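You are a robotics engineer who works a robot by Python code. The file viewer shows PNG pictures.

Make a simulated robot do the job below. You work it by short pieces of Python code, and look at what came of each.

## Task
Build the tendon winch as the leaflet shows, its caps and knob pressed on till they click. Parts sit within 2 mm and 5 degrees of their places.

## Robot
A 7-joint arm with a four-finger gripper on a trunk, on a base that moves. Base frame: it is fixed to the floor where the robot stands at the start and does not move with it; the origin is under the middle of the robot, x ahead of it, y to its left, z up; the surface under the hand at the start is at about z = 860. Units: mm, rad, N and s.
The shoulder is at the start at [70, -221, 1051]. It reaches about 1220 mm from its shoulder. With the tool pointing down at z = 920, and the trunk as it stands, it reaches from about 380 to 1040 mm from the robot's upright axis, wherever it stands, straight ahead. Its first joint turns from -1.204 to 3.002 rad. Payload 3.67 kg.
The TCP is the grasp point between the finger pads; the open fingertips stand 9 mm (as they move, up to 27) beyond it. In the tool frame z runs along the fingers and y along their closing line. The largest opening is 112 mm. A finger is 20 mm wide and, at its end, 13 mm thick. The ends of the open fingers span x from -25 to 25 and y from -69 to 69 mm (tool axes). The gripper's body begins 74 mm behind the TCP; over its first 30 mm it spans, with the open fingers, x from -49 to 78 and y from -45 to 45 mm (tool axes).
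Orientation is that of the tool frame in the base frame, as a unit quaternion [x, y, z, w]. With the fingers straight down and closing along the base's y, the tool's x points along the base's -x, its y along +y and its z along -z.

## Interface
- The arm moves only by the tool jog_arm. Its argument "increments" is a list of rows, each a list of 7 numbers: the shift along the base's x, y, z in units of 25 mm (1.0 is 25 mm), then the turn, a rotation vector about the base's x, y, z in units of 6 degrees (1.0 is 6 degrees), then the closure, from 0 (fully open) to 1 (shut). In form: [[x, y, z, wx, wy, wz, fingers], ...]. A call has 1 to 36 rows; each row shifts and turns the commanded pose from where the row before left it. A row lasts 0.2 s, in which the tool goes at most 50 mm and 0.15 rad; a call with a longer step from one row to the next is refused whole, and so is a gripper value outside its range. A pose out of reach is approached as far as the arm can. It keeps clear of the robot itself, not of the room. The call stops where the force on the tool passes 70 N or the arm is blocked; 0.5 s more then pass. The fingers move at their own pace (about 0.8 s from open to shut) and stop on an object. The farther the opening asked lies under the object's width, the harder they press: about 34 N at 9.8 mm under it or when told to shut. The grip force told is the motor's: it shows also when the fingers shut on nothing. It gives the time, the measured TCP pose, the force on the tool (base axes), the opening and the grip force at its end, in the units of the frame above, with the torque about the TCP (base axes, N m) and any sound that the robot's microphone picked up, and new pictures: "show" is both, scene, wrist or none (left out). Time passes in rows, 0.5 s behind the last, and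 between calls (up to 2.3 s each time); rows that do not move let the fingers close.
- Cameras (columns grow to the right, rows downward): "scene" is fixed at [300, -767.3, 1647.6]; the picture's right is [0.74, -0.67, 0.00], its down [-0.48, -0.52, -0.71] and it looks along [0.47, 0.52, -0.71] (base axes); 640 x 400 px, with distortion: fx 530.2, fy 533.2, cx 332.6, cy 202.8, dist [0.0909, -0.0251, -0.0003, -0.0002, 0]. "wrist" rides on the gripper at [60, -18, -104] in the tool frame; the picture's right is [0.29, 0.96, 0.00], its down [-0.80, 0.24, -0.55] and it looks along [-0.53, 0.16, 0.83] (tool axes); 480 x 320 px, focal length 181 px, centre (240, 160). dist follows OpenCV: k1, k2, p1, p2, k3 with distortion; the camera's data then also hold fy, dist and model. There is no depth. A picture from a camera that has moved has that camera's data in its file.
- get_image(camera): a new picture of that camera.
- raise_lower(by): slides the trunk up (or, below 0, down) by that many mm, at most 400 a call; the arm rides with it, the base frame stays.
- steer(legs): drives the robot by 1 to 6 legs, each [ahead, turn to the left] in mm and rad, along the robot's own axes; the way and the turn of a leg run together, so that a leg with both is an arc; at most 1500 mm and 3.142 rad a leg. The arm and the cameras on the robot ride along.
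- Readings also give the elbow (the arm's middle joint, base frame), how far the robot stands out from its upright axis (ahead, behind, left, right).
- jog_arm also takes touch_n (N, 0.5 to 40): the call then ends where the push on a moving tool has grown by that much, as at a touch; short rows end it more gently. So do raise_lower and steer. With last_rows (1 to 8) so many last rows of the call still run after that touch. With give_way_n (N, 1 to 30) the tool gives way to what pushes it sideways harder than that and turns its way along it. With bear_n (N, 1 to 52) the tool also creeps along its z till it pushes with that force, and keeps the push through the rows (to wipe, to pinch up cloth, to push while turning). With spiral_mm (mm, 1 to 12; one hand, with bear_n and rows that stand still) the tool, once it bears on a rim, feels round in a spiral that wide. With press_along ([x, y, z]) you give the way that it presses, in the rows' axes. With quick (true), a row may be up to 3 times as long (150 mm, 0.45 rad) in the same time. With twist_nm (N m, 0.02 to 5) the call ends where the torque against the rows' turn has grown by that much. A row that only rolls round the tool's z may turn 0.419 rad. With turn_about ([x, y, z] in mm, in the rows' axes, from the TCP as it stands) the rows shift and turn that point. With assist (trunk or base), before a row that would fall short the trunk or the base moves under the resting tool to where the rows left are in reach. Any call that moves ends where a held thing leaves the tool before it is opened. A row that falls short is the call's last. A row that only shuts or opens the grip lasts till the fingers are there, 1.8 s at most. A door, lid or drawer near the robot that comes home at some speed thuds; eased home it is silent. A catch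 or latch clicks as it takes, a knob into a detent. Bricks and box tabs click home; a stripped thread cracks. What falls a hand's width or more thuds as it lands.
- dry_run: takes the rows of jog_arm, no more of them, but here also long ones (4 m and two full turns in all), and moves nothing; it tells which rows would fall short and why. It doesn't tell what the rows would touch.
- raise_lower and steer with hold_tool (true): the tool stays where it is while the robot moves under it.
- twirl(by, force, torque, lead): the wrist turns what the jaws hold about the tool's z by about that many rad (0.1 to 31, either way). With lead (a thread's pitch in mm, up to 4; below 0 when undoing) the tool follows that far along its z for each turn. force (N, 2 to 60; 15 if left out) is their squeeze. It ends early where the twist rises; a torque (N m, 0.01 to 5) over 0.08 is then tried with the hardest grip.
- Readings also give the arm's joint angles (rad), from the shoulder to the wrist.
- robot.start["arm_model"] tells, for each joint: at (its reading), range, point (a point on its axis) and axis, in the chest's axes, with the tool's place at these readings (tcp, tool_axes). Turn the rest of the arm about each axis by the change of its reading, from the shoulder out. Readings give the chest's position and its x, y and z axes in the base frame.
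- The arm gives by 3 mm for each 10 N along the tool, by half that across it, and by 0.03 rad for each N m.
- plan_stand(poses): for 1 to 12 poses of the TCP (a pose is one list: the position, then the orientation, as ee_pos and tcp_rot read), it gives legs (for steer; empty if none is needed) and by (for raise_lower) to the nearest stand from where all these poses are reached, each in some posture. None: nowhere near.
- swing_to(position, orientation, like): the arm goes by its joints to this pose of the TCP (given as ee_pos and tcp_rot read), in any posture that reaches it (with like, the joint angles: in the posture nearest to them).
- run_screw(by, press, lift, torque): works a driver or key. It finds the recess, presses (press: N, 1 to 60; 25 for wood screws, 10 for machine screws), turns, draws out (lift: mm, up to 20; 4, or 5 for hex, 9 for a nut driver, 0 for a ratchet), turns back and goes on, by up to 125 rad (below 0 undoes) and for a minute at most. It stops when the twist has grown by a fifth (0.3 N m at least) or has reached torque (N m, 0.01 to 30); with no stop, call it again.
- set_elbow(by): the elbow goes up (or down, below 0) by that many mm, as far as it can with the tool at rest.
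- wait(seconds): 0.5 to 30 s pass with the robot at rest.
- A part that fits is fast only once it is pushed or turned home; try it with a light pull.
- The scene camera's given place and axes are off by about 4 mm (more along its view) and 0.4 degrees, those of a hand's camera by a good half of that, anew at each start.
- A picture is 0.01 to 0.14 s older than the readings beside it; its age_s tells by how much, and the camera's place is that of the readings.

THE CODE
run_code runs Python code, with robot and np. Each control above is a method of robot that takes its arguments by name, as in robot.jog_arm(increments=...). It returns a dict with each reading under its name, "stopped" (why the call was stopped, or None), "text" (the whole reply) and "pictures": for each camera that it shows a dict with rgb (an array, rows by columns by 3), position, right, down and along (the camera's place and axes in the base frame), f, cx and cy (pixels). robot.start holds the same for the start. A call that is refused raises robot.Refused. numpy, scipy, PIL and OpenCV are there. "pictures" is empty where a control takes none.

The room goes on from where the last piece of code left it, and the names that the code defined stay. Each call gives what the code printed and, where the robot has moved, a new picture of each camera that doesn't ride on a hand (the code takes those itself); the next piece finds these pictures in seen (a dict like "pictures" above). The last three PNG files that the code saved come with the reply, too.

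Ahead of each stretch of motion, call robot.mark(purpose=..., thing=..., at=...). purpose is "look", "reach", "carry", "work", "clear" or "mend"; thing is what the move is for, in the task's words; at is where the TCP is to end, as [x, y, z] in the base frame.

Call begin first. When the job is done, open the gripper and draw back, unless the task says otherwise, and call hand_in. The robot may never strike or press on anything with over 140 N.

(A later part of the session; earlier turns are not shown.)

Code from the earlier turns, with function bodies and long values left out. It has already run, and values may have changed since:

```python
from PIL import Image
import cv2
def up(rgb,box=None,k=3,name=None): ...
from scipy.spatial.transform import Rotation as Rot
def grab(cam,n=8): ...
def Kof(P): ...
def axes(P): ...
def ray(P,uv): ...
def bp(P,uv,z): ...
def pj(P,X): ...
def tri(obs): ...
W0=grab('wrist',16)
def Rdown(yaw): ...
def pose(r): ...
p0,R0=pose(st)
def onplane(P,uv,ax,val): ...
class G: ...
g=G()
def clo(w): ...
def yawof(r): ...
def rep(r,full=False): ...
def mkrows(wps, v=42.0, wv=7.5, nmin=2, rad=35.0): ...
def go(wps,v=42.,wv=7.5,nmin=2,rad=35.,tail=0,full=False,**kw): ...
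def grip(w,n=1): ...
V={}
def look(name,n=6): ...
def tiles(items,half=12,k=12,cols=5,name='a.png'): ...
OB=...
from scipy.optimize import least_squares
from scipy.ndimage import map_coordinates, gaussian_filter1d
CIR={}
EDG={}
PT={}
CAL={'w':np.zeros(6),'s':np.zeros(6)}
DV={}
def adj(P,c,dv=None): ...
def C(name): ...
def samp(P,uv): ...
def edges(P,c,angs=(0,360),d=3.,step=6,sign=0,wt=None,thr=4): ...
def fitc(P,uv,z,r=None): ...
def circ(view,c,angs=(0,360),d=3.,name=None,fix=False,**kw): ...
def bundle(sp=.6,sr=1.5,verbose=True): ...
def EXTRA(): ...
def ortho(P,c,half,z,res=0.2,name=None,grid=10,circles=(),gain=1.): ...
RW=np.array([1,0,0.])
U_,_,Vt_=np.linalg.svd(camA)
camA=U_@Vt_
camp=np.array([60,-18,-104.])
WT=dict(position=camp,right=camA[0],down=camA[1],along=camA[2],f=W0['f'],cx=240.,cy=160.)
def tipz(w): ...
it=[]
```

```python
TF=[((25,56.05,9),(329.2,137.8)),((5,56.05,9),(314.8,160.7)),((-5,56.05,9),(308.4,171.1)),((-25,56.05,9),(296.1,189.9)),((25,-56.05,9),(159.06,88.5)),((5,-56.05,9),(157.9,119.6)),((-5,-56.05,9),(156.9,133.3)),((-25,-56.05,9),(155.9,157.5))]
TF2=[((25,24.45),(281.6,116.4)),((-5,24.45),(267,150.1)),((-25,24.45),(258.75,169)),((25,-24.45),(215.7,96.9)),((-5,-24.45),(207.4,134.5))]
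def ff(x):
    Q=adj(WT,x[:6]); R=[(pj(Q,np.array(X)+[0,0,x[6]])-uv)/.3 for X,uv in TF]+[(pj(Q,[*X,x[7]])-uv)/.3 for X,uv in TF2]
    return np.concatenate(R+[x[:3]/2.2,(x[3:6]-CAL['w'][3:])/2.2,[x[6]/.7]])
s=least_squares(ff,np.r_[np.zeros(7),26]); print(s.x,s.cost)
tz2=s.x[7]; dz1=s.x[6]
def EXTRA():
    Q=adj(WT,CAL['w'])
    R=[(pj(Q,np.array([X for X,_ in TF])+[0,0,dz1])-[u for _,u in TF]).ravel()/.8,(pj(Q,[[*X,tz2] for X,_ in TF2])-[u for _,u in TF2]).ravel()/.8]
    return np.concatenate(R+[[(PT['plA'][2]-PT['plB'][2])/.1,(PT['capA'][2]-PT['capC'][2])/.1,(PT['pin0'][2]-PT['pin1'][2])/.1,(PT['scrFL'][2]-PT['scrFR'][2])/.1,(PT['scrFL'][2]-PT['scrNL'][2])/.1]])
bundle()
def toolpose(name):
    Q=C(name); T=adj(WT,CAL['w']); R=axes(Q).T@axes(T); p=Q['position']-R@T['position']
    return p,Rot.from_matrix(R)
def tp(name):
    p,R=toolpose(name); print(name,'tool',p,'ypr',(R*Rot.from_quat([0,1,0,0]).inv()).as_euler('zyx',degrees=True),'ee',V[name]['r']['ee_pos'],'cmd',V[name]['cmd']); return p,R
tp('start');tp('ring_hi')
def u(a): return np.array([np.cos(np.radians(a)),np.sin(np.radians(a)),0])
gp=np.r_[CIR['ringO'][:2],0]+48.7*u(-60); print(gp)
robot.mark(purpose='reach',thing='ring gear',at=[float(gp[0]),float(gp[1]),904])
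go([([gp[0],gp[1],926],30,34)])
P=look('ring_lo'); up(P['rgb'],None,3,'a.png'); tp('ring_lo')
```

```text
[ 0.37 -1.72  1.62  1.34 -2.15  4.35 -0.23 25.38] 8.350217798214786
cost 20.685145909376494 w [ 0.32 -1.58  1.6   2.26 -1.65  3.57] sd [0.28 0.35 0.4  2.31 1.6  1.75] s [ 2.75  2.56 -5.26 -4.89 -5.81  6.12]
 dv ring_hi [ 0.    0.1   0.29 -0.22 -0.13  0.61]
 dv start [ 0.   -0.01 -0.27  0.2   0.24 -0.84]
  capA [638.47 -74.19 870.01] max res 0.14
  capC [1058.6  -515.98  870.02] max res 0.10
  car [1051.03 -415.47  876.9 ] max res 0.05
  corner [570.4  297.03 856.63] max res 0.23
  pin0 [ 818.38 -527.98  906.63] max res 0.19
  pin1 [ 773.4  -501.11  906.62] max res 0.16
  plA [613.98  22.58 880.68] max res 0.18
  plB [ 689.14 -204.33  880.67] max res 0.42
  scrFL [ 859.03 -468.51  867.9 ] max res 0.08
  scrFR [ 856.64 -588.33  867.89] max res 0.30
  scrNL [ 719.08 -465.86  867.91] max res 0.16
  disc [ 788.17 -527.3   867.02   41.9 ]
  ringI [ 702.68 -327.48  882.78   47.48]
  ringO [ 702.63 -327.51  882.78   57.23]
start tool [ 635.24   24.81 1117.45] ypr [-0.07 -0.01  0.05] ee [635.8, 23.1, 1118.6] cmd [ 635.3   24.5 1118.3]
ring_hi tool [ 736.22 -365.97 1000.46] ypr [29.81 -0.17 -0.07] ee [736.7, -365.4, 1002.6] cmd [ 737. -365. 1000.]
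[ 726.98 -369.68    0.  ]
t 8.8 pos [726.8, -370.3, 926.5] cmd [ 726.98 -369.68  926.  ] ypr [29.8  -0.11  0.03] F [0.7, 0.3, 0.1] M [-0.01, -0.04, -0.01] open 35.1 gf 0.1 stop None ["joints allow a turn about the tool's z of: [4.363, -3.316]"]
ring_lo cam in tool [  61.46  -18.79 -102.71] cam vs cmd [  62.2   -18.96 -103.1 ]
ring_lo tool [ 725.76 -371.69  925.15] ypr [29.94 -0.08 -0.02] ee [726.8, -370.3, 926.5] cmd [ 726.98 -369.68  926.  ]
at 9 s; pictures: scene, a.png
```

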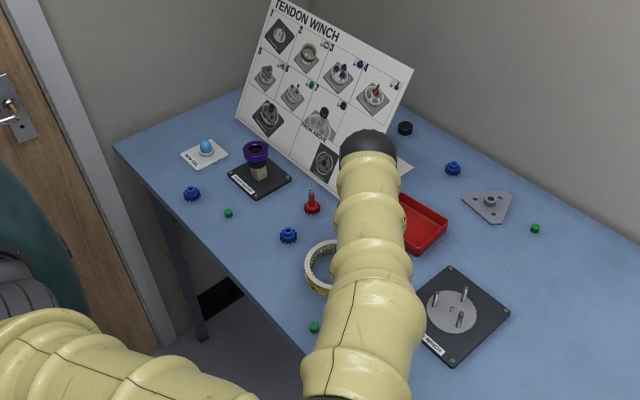

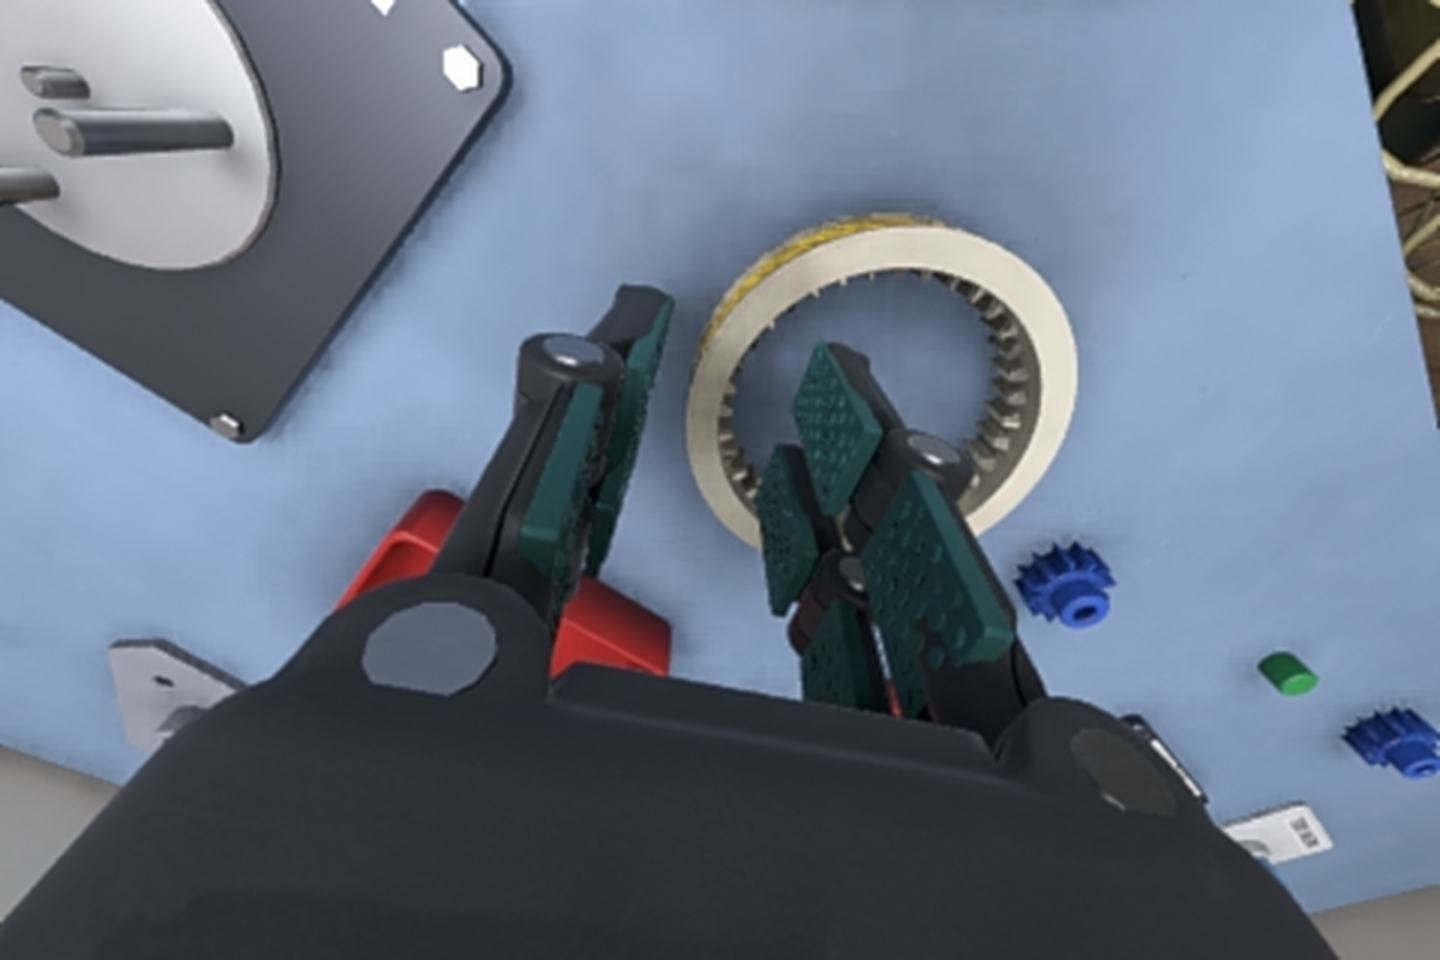

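```python
def fuse(P):
    if 'raw' in P: return
    P['raw']=(np.array(P['position']),axes(P))
    A=axes(P); U,_,Vt=np.linalg.svd(A); A=U@Vt
    Rc=Rot.from_matrix(A.T@camA); pc=P['position']-Rc.apply(camp); pe,Re=pose(P['r'])
    print('  cam-ee',pc-pe,(Rc*Re.inv()).as_rotvec()*1e3)
    R=Rot.from_rotvec(.5*(Rc*Re.inv()).as_rotvec())*Re; p=(pc+pe)/2; A=R.apply(camA)
    P.update(position=p+R.apply(camp),right=A[0],down=A[1],along=A[2])
for k in V:
    if 'dist' not in V[k]: fuse(V[k])
def look(name,n=6):
    P=grab('wrist',n); P['r']={k:v for k,v in g.r.items() if k!='pictures'}; P['cmd']=g.cmd.copy(); P['yaw']=g.yaw; V[name]=P; fuse(P); return P
OB.update({('plB','ring_lo'):(362.2,204.2),('capA','ring_lo'):(433.3,227.7),('scrNL','ring_lo'):(153.7,22.3),('scrFL','ring_lo'):(74,141.5),('pin1','ring_lo'):(17.3,44.3)})
circ('ring_lo',CIR['ringO'],(75,150,-60,0),3,'ringO',wt=-RW); circ('ring_lo',CIR['ringI'],(80,350),3,'ringI',wt=RW)
circ('ring_lo',CIR['disc'],(10,160),3,'disc',wt=-RW)
bundle(sp=.55,sr=1.2); tp('ring_lo')
tiles([(k[0]+' '+k[1],V[k[1]],v) for k,v in OB.items() if k[1]=='ring_lo'],half=10,k=12,cols=5)
ortho(C('ring_lo'),CIR['ringO'],65,873,0.125,'b.png',circles=[CIR['ringO'],CIR['ringI']],gain=1.3)
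up(V['ring_lo']['rgb'],(300,80,390,220),9,'c.png')
```

```text
cam-ee [-0.55  1.75 -0.86] [ 0.75 -0.39  1.55]
  cam-ee [-0.34 -0.29 -2.28] [-0.93  0.98 -1.25]
  cam-ee [-0.46 -0.68 -2.42] [ 0.46 -0.42 -0.3 ]
  cam-ee [-1.04 -1.39 -1.35] [-0.84  0.48  2.56]
ringO ring_lo [ 703.11 -326.44  882.78   57.53] n 20 / 20 rms 0.11
ringI ring_lo [ 703.05 -326.6   882.78   47.88] n 40 / 43 rms 0.10
disc ring_lo [ 789.52 -528.12  867.02   42.13] n 24 / 25 rms 0.14
cost 31.001415901718822 w [ 0.26 -1.65  1.6   1.8  -1.25  3.49] sd [0.25 0.31 0.4  1.99 1.33 1.5 ] s [ 2.83  1.02 -4.02 -5.54 -5.83  5.88]
 dv ring_hi [-0.01  0.09  0.16 -0.83  0.02  0.45]
 dv ring_lo [-0.03 -0.03 -0.01  0.78 -0.05 -0.5 ]
 dv start [ 0.02 -0.   -0.17  0.05  0.14 -0.05]
  capA [638.51 -74.88 871.5 ] max res 0.24
  capC [1058.05 -515.46  871.51] max res 0.10
  car [1050.35 -415.19  878.43] max res 0.06
  corner [570.68 295.33 858.11] max res 0.25
  pin0 [ 818.37 -527.5   908.07] max res 0.23
  pin1 [ 773.6  -500.58  908.06] max res 0.21
  plA [614.23  21.68 882.15] max res 0.18
  plB [ 689.34 -204.63  882.14] max res 0.41
  scrFL [ 858.46 -468.55  869.52] max res 0.48
  scrFR [ 856.5  -587.68  869.51] max res 0.30
  scrNL [ 719.12 -465.42  869.52] max res 0.26
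  disc [ 788.13 -526.82  868.83   41.76]
  ringI [ 702.82 -327.45  884.3    47.38]
  ringO [ 702.78 -327.4   884.31   57.04]
ring_lo tool [ 726.28 -370.96  925.85] ypr [29.84 -0.1   0.05] ee [726.8, -370.3, 926.5] cmd [ 726.98 -369.68  926.  ]
at 9 s; pictures: a.png, b.png, c.png
```

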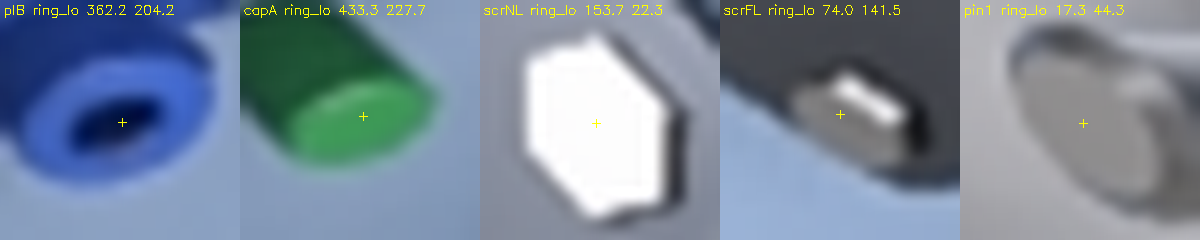

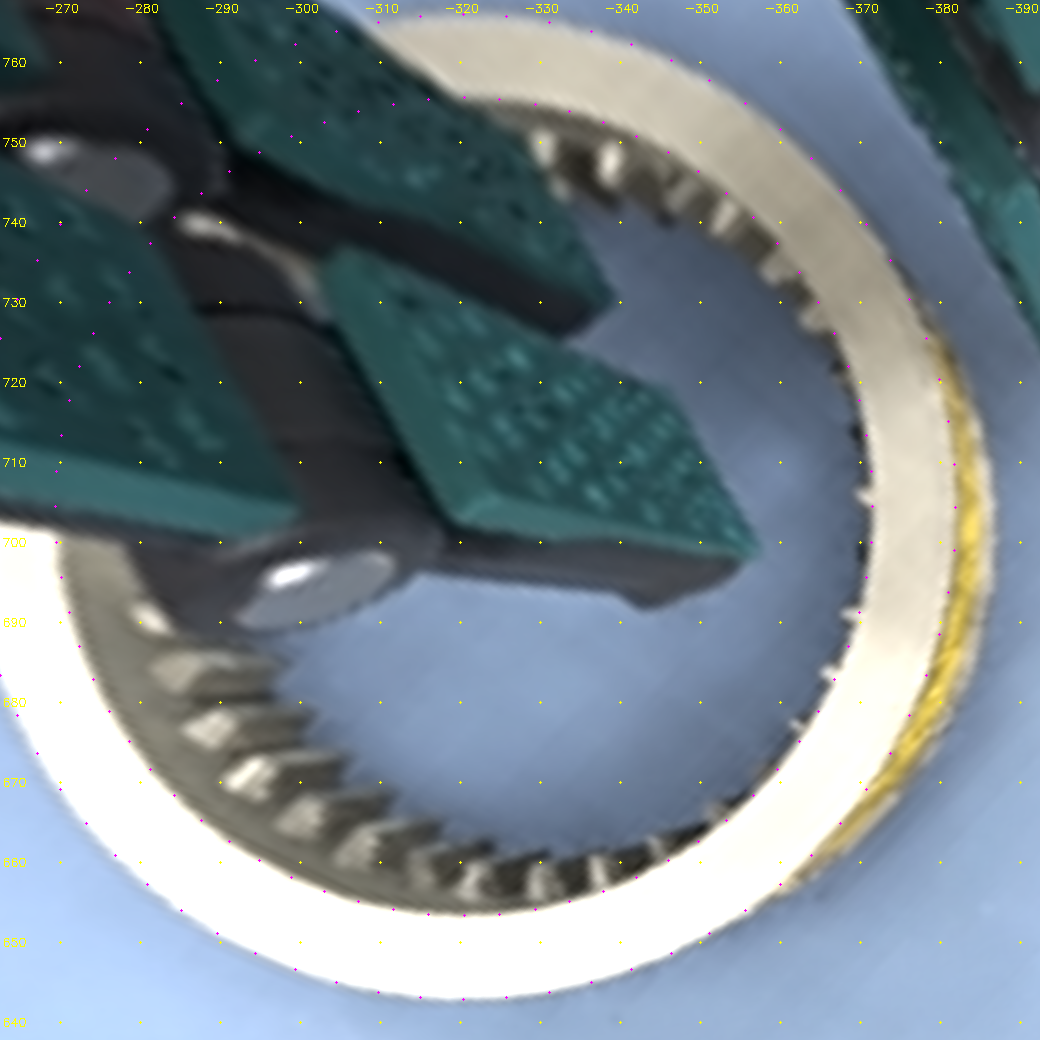

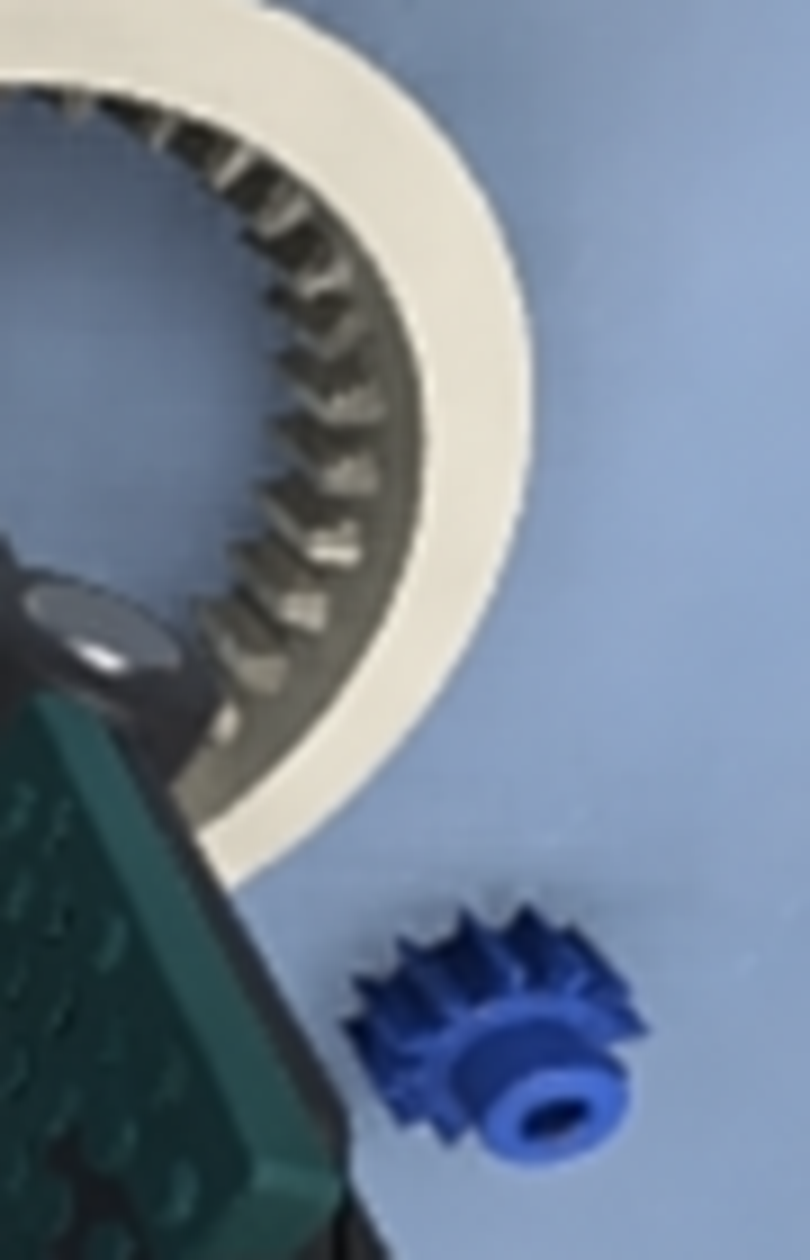

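```python
robot.mark(purpose='reach',thing='ring gear',at=[727.5,-369,903])
go([([727.6,-368.8,902.8],30,34)],v=15)
grip(5)
P=look('ring_grip'); tp('ring_grip'); up(P['rgb'],None,3,'a.png')
circ('ring_grip',CIR['ringO'],(85,150),3,wt=-RW); circ('ring_grip',CIR['ringI'],(90,250),3,wt=RW)
```

```text
t 10.2 pos [728.2, -370.2, 902.9] cmd [ 727.6 -368.8  902.8] ypr [29.8  -0.11  0.03] F [0.6, -0.4, 0.3] M [-0.02, 0.02, -0.02] open 35.1 gf 0.1 stop None ["joints allow a turn about the tool's z of: [4.363, -3.316]"]
t 11.0 pos [726.9, -369.4, 904.0] cmd [ 727.6 -368.8  902.8] ypr [30.13 -0.05  0.25] F [-0.7, -0.7, 1.5] M [0.11, -0.01, 0.08] open 15.0 gf 32.4 stop None ['mean force: [-0.07, -0.21, 0.82]', "joints allow a turn about the tool's z of: [4.363, -3.316]"]
  cam-ee [-0.11 -1.57 -1.2 ] [-2.51 -1.66 -3.56]
ring_grip tool [ 726.84 -370.19  903.4 ] ypr [30.03 -0.1   0.18] ee [726.9, -369.4, 904.0] cmd [ 727.6 -368.8  902.8]
None ring_grip [ 702.57 -326.97  884.31   56.62] n 11 / 11 rms 0.11
None ring_grip [ 702.71 -327.76  884.3    47.68] n 27 / 27 rms 0.06
at 11 s; pictures: scene, a.png
```

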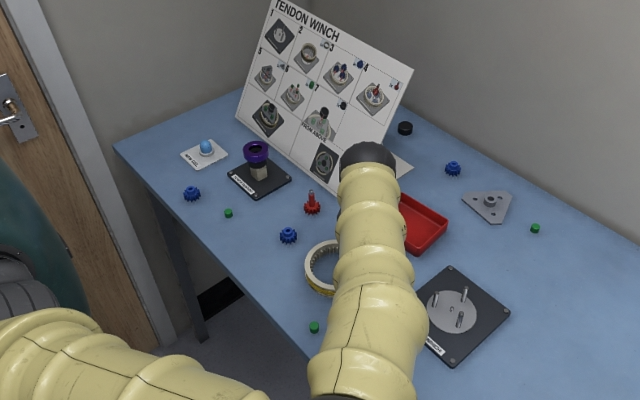

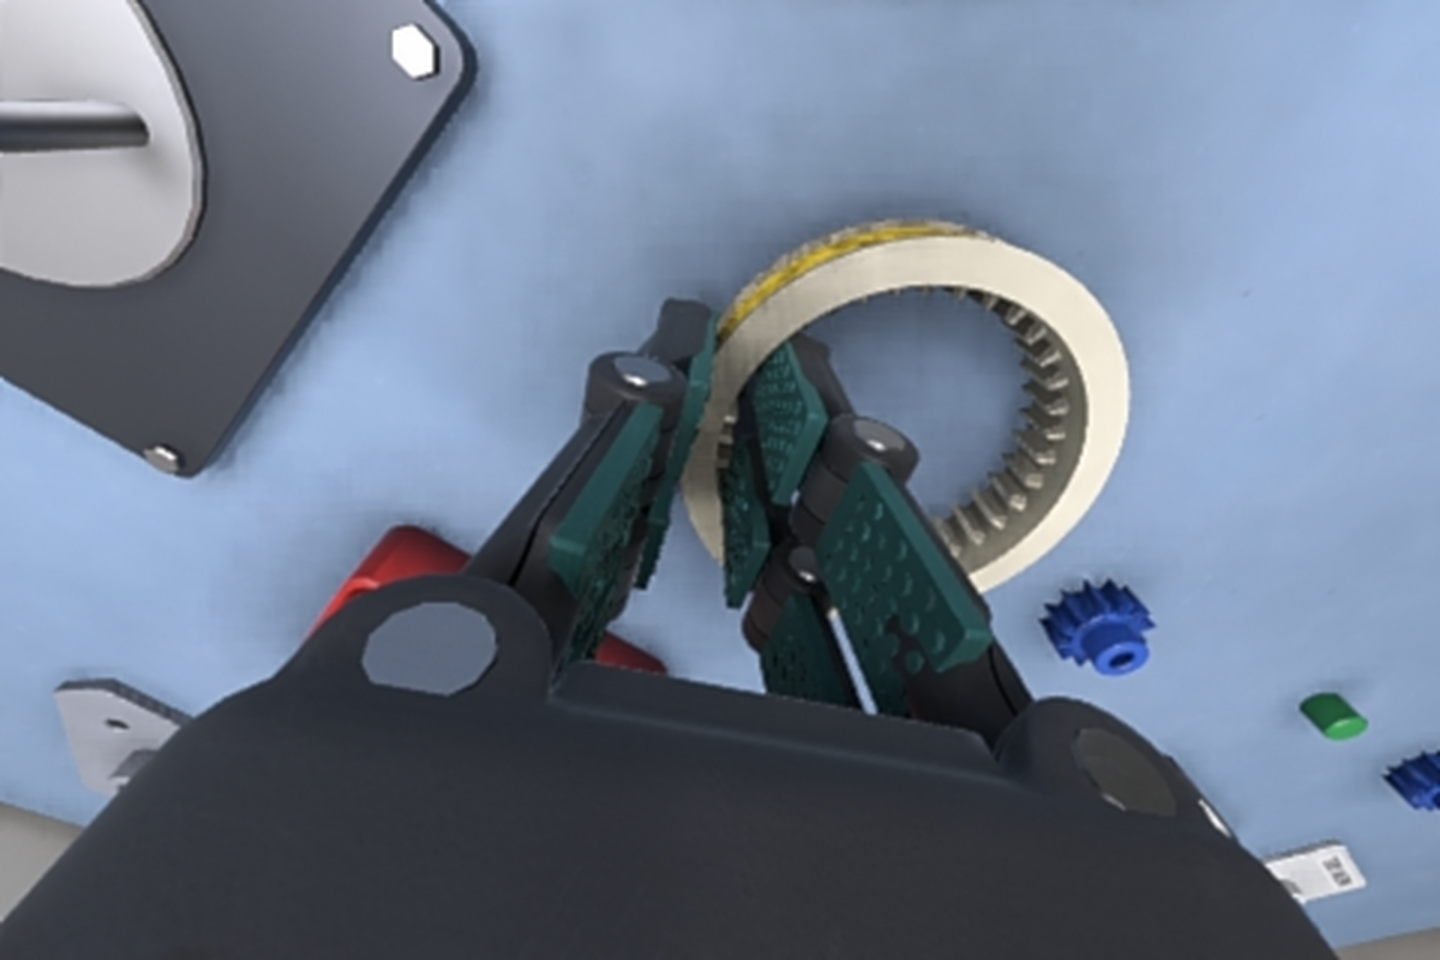

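```python
robot.mark(purpose='carry',thing='ring gear',at=[813,-568.2,911])
go([([727.6,-368.8,972],30,5),([812.95,-568.2,966],30,5)],v=35,rad=30)
P=look('ring_over'); tp('ring_over'); up(P['rgb'],None,3,'a.png')
zt=884.3+966-902.8
circ('ring_over',[788.1,-526.8,zt,57],(85,240),3,wt=-RW); circ('ring_over',[788.1,-526.8,zt,47.4],(90,200),3,wt=RW)
ortho(C('ring_over'),(788,-527),85,868.8,0.17,'b.png',circles=[CIR['disc']])
```

```text
t 13.7 pos [812.0, -569.5, 965.7] cmd [ 812.95 -568.2   966.  ] ypr [29.91 -0.11  0.03] F [0.3, -0.1, -1.0] M [-0.03, -0.03, 0.02] open 15.0 gf 32.9 stop None ["joints allow a turn about the tool's z of: [4.887, -2.793]"]
  cam-ee [-0.13 -1.89 -0.59] [-1.82  0.35  0.67]
ring_over tool [ 811.93 -570.44  965.4 ] ypr [29.93 -0.1  -0.02] ee [812.0, -569.5, 965.7] cmd [ 812.95 -568.2   966.  ]
None ring_over [ 787.78 -529.13  947.5    56.65] n 26 / 26 rms 0.11
None ring_over [ 787.74 -529.21  947.5    47.2 ] n 19 / 19 rms 0.07
at 14 s; pictures: scene, a.png, b.png
```

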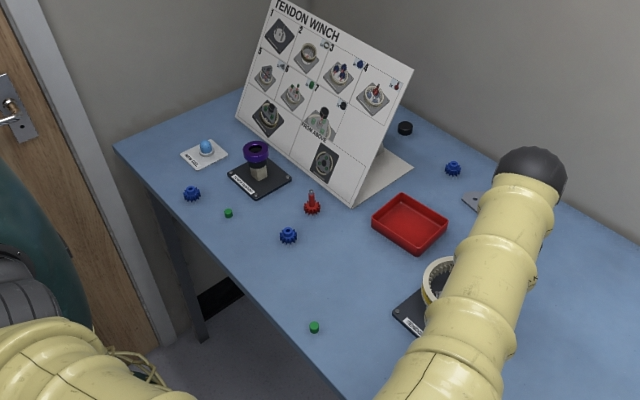

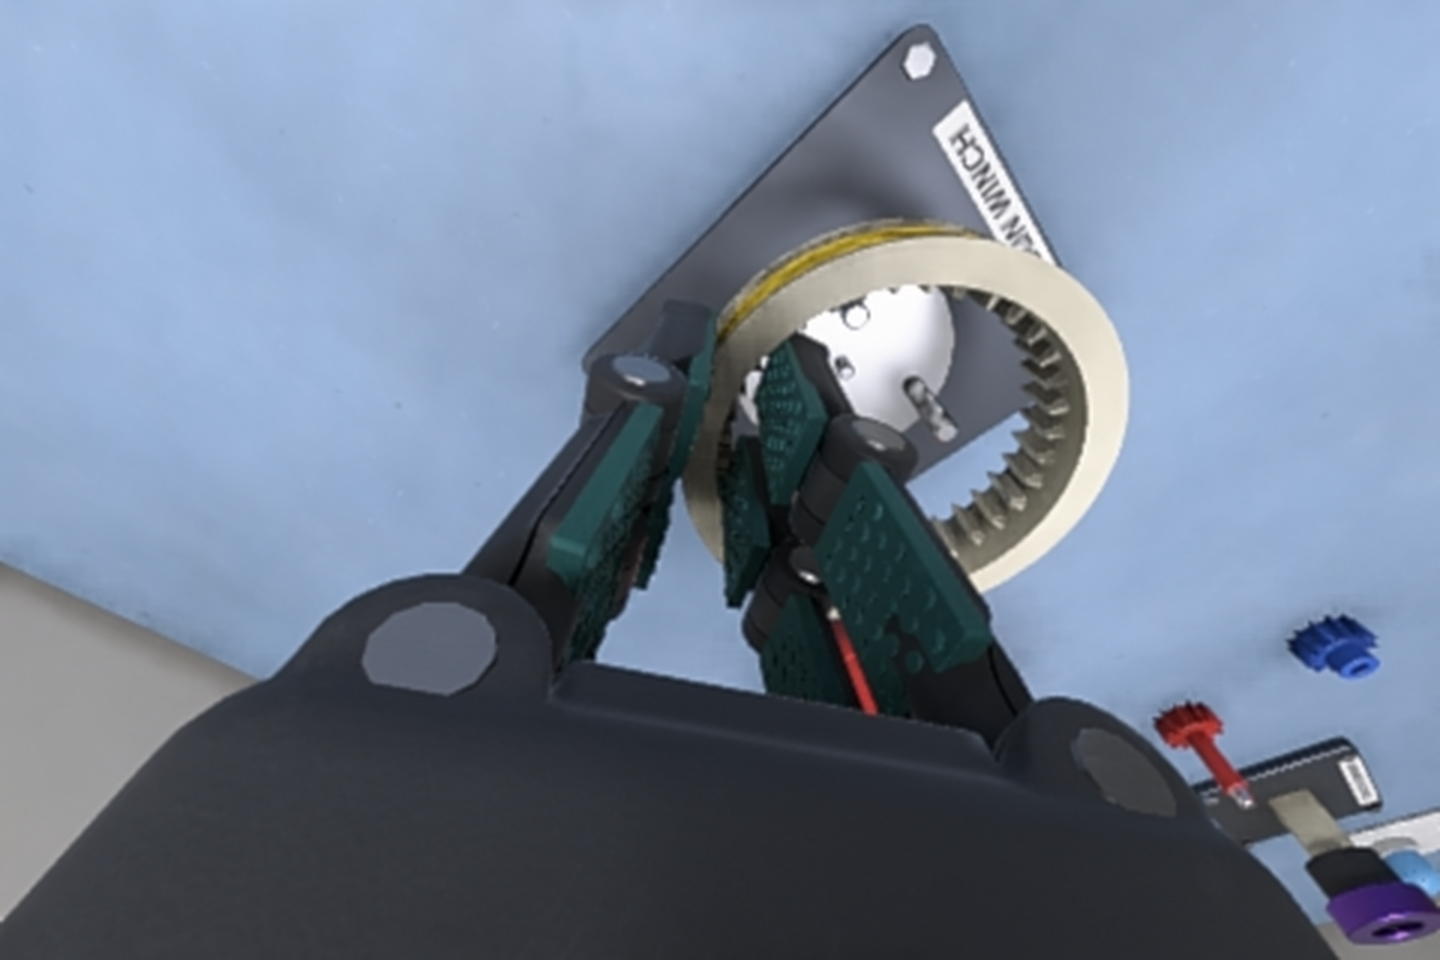

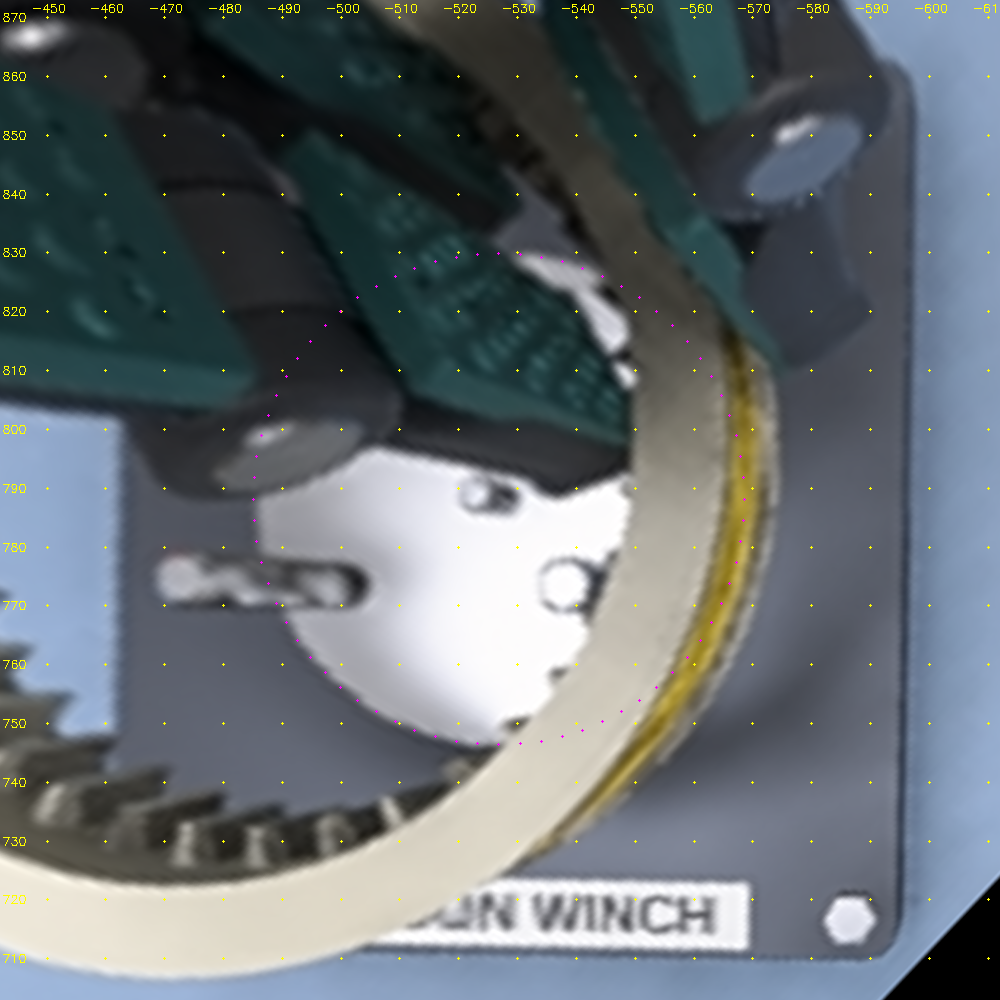

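```python
Q=C('ring_over')
def o2uv(Q,px,py,c,half,z,res): return tuple(pj(Q,[c[0]+half-py*res,c[1]+half-px*res,z]))
for n,(px,py) in {'pin1':(181,578),'pin2':(566,586),'stub':(478,495),'scrNR':(850,918)}.items(): OB[(n,'ring_over')]=o2uv(Q,px,py,(788,-527),85,868.8,.17)
OB[('pin2','S0')]=(461.7,313.2); OB[('scrNR','S0')]=(452.6,360.5); OB[('stub','ring_hi')]=(88.7,18.3); OB[('stub','ring_lo')]=(10.5,26.8)
OB[('plB','ring_over')]=(454,223); OB[('suntop','ring_over')]=(416,268); OB[('suntop','S0')]=(311.1,191)
OB[('scrNL','ring_grip')]=(137.4,17.1); OB[('plB','ring_grip')]=(373.9,219.3); OB[('capA','ring_grip')]=(449.2,241.7)
circ('ring_over',CIR['disc'],(95,178),2,'disc',wt=-RW,step=4); circ('ring_grip',CIR['disc'],(40,150),2,'disc',wt=-RW,step=4)
bundle(sp=.55,sr=1.2); tp('ring_over'); tp('ring_grip')
tiles([(k[0]+' '+k[1],V[k[1]],v) for k,v in OB.items() if k[1] in('ring_over','ring_grip') or k[0] in ('stub','pin2','scrNR','suntop')],half=10,k=12,cols=5)
def fit3(view,items,c0):
    # concentric level circles of known radius and relative height: returns centre xyz
    P=C(view)
    def f(x): return np.concatenate([np.linalg.norm(bp(P,uv,x[2]+dz)[:,:2]-x[:2],axis=1)-r for uv,r,dz in items])
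    s=least_squares(f,c0,loss='cauchy',f_scale=.2); print('fit3',s.x,'rms %.2f'%s.fun.std()); return s.x
def intool(view,X):
    p,R=toolpose(view); return R.inv().apply(X-p)
for v,c in (('ring_over',[787.8,-528.5,947]),('ring_grip',[702.8,-327.4,884.3])):
    Q=C(v); X=fit3(v,[(edges(Q,c+[57.04],(85,250),2,wt=-RW),CIR['ringO'][3],0),(edges(Q,c+[47.4],(90,205),2,wt=RW),CIR['ringI'][3],0)],c); print(intool(v,X))
```

```text
disc ring_over [ 787.97 -527.61  868.83   41.89] n 16 / 20 rms 0.10
disc ring_grip [ 787.34 -525.34  868.83   41.61] n 23 / 28 rms 0.13
cost 53.739939084339845 w [ 0.47 -1.62  1.57  2.01 -2.71  3.91] sd [0.23 0.3  0.4  1.85 1.18 1.28] s [ 2.3   0.95 -5.5  -5.72 -5.24  6.05]
 dv ring_grip [-0.09 -0.14  0.81 -1.32 -0.87 -2.7 ]
 dv ring_hi [-0.05 -0.13  0.12 -0.34  0.33  1.2 ]
 dv ring_lo [-0.02 -0.31 -0.18  1.47  0.37  0.41]
 dv ring_over [ 0.14  0.42 -0.43 -0.34 -0.27 -0.56]
 dv start [ 0.    0.24 -0.22  0.68  0.24  0.62]
  capA [638.27 -74.7  871.17] max res 0.37
  capC [1058.61 -515.99  871.18] max res 0.08
  car [1050.74 -415.57  878.18] max res 0.11
  corner [570.72 296.04 857.59] max res 0.20
  pin0 [ 818.48 -527.95  907.7 ] max res 0.22
  pin1 [ 773.67 -500.94  907.69] max res 0.26
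  pin2 [ 772.6  -553.16  907.4 ] max res 0.03
  plA [614.2   21.96 881.89] max res 0.18
  plB [ 689.44 -204.58  881.88] max res 0.47
  scrFL [ 858.49 -468.82  869.33] max res 0.48
  scrFR [ 856.54 -588.15  869.31] max res 0.39
  scrNL [ 719.19 -465.89  869.35] max res 1.01
  scrNR [ 717.24 -586.03  868.81] max res 0.19
  stub [ 788.2  -527.45  877.9 ] max res 0.14
  suntop [ 774.59 -176.52  912.27] max res 0.08
  disc [ 788.28 -527.23  868.19   41.89]
  ringI [ 702.74 -327.53  884.03   47.43]
  ringO [ 702.7  -327.48  884.05   57.1 ]
ring_over tool [ 812.13 -570.08  964.97] ypr [29.89 -0.12 -0.04] ee [812.0, -569.5, 965.7] cmd [ 812.95 -568.2   966.  ]
ring_grip tool [ 726.97 -370.58  904.19] ypr [29.87 -0.15  0.1 ] ee [726.9, -369.4, 904.0] cmd [ 727.6 -368.8  902.8]
fit3 [ 787.98 -527.69  945.67] rms 0.31
[-0.16 48.82 19.22]
fit3 [ 702.89 -328.25  885.25] rms 0.11
[-0.15 48.69 18.95]
at 14 s; pictures: a.png
```

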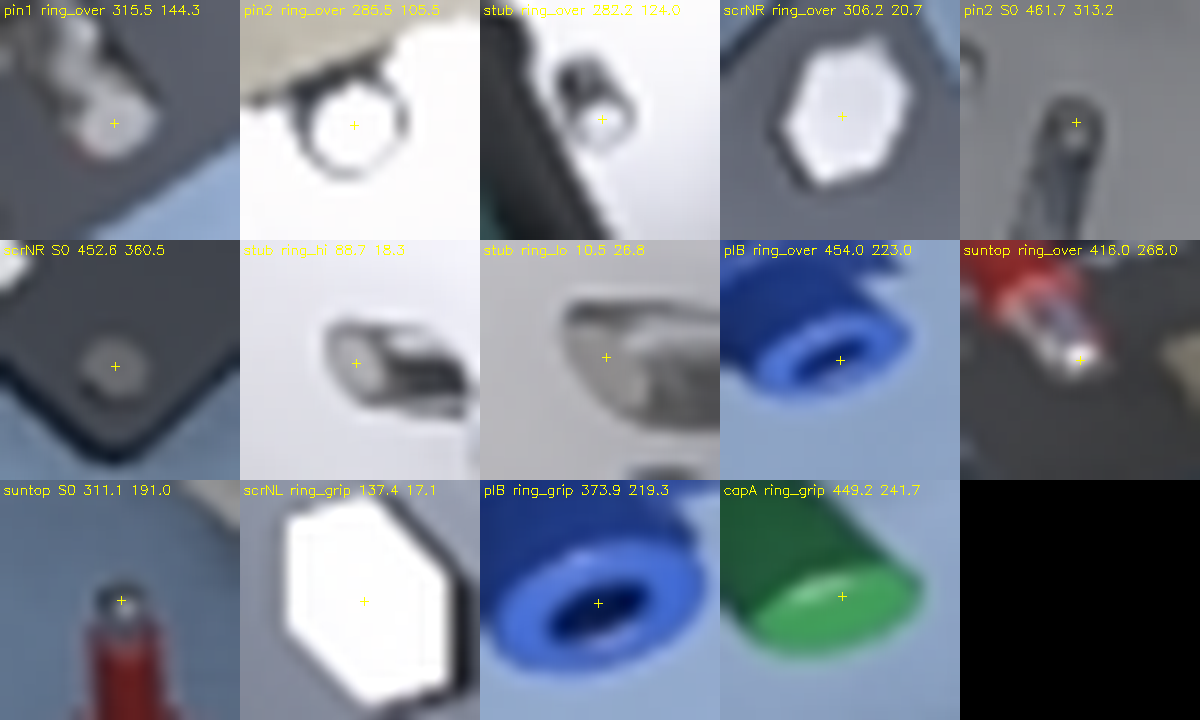

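```python
robot.mark(purpose='carry',thing='ring gear',at=[813.2,-567.8,912])
go([([813.2,-567.8,918],30,5)],v=22)
go([([813.2,-567.8,910.5],30,5)],v=1.6,touch_n=4)
P=look('ring_set'); up(P['rgb'],None,3,'a.png')
Q=C('ring_set'); tiles([(n,P,pj(Q,PT[n])) for n in ('pin1','pin2','scrNR','stub','plB')],half=10,name='b.png')
```

```text
t 15.1 pos [813.6, -566.2, 919.8] cmd [ 813.2 -567.8  918. ] ypr [29.91 -0.11  0.03] F [0.7, 0.6, -1.2] M [-0.03, -0.03, 0.0] open 15.0 gf 32.7 stop None ["joints allow a turn about the tool's z of: [4.887, -2.793]"]
t 17.1 pos [812.5, -568.6, 913.0] cmd [ 812.5 -568.6  913. ] ypr [29.91 -0.11  0.03] F [-0.1, -0.8, -2.1] M [-0.11, 0.01, 0.03] open 15.0 gf 32.6 stop stopped in row 7: the force on the tool changed by as much as was asked; the commanded pose now lies on the row's line, as far along as the tool got ["joints allow a turn about the tool's z of: [4.887, -2.793]", "stopped in row 7: the force on the tool changed by as much as was asked; the commanded pose now lies on the row's line, as far along as the tool got"]
  cam-ee [-0.39 -1.    0.32] [-1.83  0.04  0.4 ]
at 17 s; pictures: scene, a.png, b.png
```

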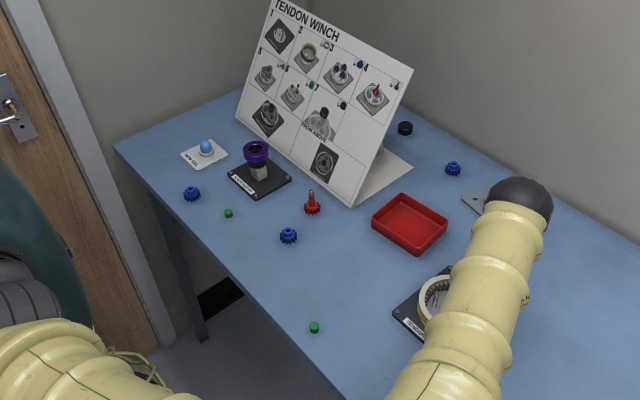

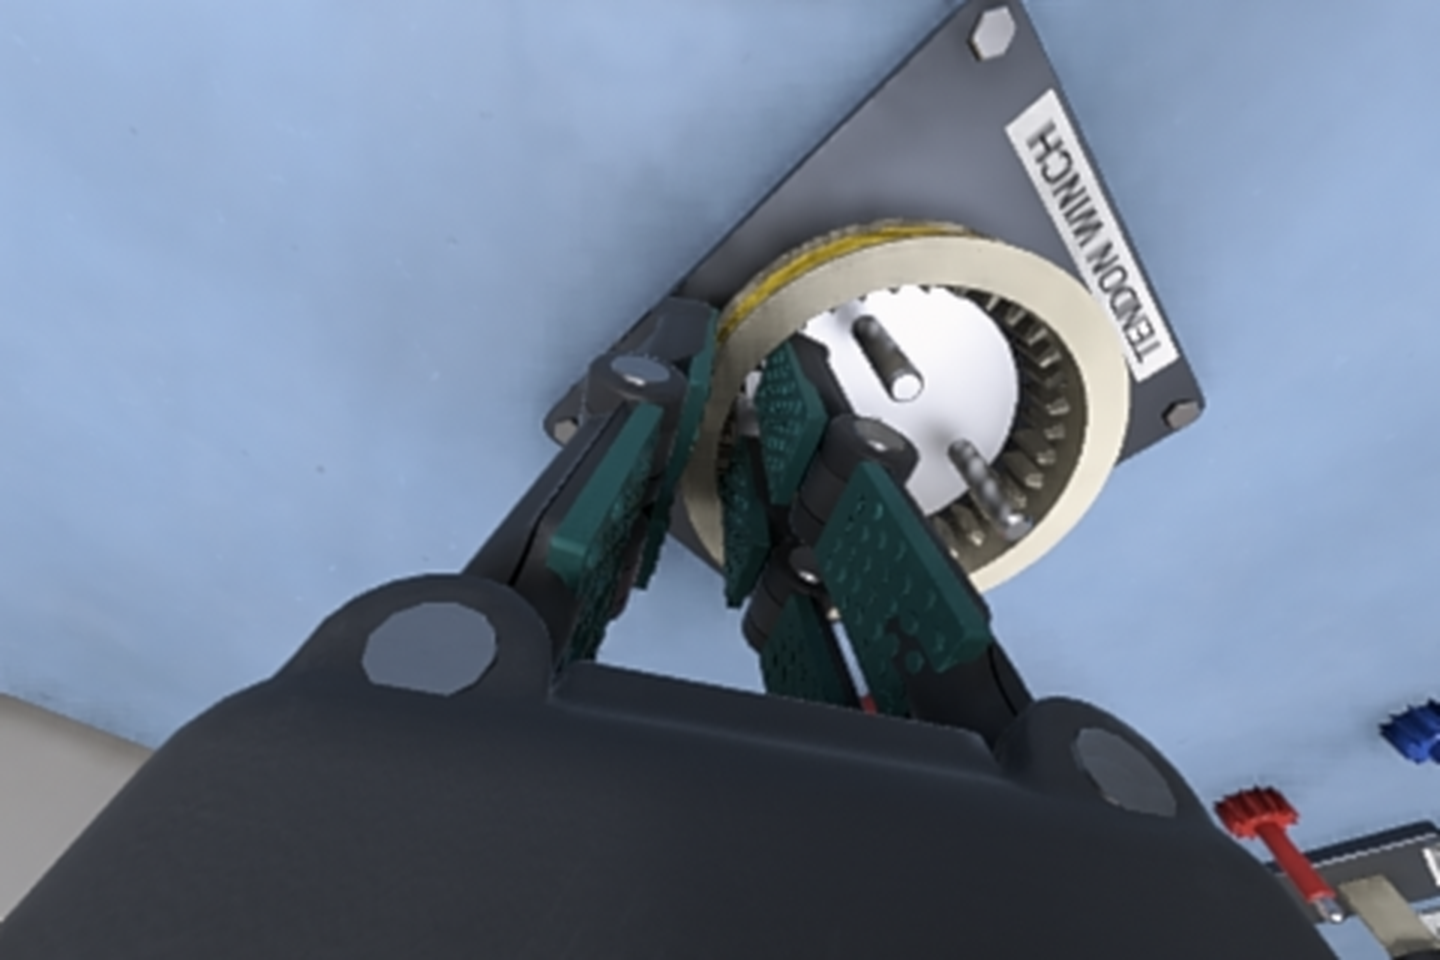

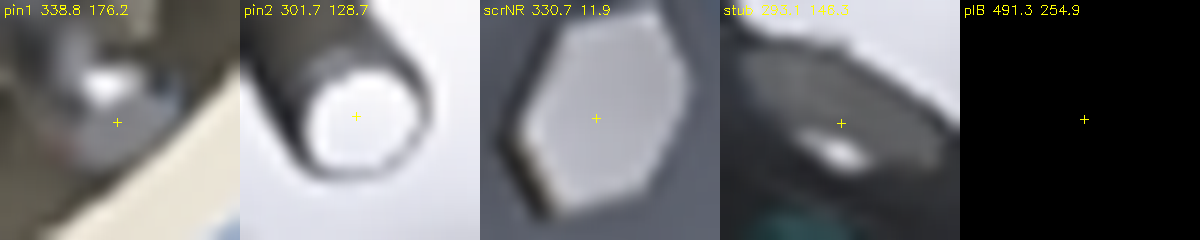

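```python
OB.update({('pin2','ring_set'):(302.2,129.1),('scrNR','ring_set'):(331.3,11.2),('pin1','ring_set'):(339.1,177.1),('scrNL','ring_set'):(395,138.6),('scrFR','ring_set'):(188,143.3)})
OB.pop(('scrNL','ring_grip')); OB[('scrNL','ring_grip')]=(137.4,17.6)
OB.update({('lab1','ring_set'):(350.7,29.7),('lab2','ring_set'):(335,42.5),('lab1','ring_over'):(321.3,33.3),('lab2','ring_over'):(310.7,42.7),('lab3','ring_set'):(392.3,122.3),('lab4','ring_set'):(380.3,127.3),('lab4','ring_lo'):(128,5),('lab4','ring_hi'):(167.7,3.2),
('lab1','S0'):(441.4,356.3),('lab2','S0'):(445.8,351.8),('lab3','S0'):(402.6,321.1),('lab4','S0'):(407.1,317.1)})
circ('ring_set',CIR['disc'],(130,200),1.5,'disc',wt=-RW,step=4)
bundle(sp=.55,sr=1.2); p,R=tp('ring_set'); print('ring centre top',p+R.apply([-.15,48.75,19.05]))
# ring's bottom edge in the start views
for v,a in (('S0',(170,280)),('start',(60,150)),('ring_lo',(215,265))):
    for z in (856,857,858,859,860): 
        Q=C(v); uv=edges(Q,[702.7,-327.5,858,57.1],a,2,wt=-RW,step=4); X=bp(Q,uv,z); print(v,z,np.median(np.linalg.norm(X[:,:2]-[702.7,-327.5],axis=1)).round(2),end='; ')
    print()
up(V['ring_set']['rgb'],(255,85,375,195),10,'a.png'); up(seen['scene']['rgb'],(385,260,465,340),10,'b.png')
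```

```text
disc ring_set [ 788.37 -526.81  868.19   42.26] n 18 / 18 rms 0.08
cost 81.03292276917207 w [ 0.62 -1.63  1.57  1.94 -3.65  3.27] sd [0.23 0.29 0.4  1.84 1.13 1.19] s [ 0.13 -1.13 -6.78 -7.56 -2.95  5.92]
 dv ring_grip [-0.18 -0.33  1.18 -1.54 -0.76 -3.1 ]
 dv ring_hi [-0.11 -0.16  0.58 -0.63  0.51  0.68]
 dv ring_lo [-0.03 -0.42  0.2   1.27  0.66  0.05]
 dv ring_over [ 0.19  0.36 -0.48  0.39 -0.19 -0.53]
 dv ring_set [ 0.1   0.26 -0.93 -0.47 -0.66  1.3 ]
 dv start [ 0.05  0.3  -0.45  0.84  0.12  0.35]
  capA [638.36 -74.81 871.2 ] max res 0.39
  capC [1059.63 -516.69  871.21] max res 0.11
  car [1051.32 -416.06  878.41] max res 0.15
  corner [571.05 295.73 857.26] max res 0.23
  lab1 [ 711.59 -568.17  865.73] max res 0.32
  lab2 [ 722.59 -568.69  866.07] max res 0.21
  lab3 [ 714.62 -482.28  866.65] max res 1.37
  lab4 [ 723.96 -483.98  866.44] max res 0.26
  pin0 [ 818.59 -528.34  908.05] max res 0.23
  pin1 [ 773.75 -501.23  908.03] max res 0.33
  pin2 [ 772.57 -553.42  908.02] max res 0.06
  plA [614.38  21.81 881.91] max res 0.17
  plB [ 689.49 -204.61  881.91] max res 0.43
  scrFL [ 859.37 -469.33  868.84] max res 0.39
  scrFR [ 857.34 -589.57  868.78] max res 0.69
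  scrNL [ 719.27 -466.24  868.88] max res 1.39
  scrNR [ 717.35 -586.14  868.78] max res 0.10
  stub [ 788.18 -527.71  878.38] max res 0.16
  suntop [ 774.69 -176.64  912.33] max res 0.02
  disc [ 788.34 -527.58  868.54   41.93]
  ringI [ 702.77 -327.63  884.23   47.46]
  ringO [ 702.74 -327.58  884.21   57.15]
ring_set tool [ 812.42 -568.83  912.24] ypr [29.99 -0.15 -0.05] ee [812.5, -568.6, 913.0] cmd [ 812.5 -568.6  913. ]
ring centre top [ 788.23 -526.55  893.09]
S0 856 54.26; S0 857 54.87; S0 858 55.5; S0 859 56.14; S0 860 56.79; 
start 856 53.85; start 857 54.6; start 858 55.3; start 859 56.08; start 860 56.82; 
ring_lo 856 56.3; ring_lo 857 56.44; ring_lo 858 56.63; ring_lo 859 56.75; ring_lo 860 56.91;
at 17 s; pictures: a.png, b.png
```

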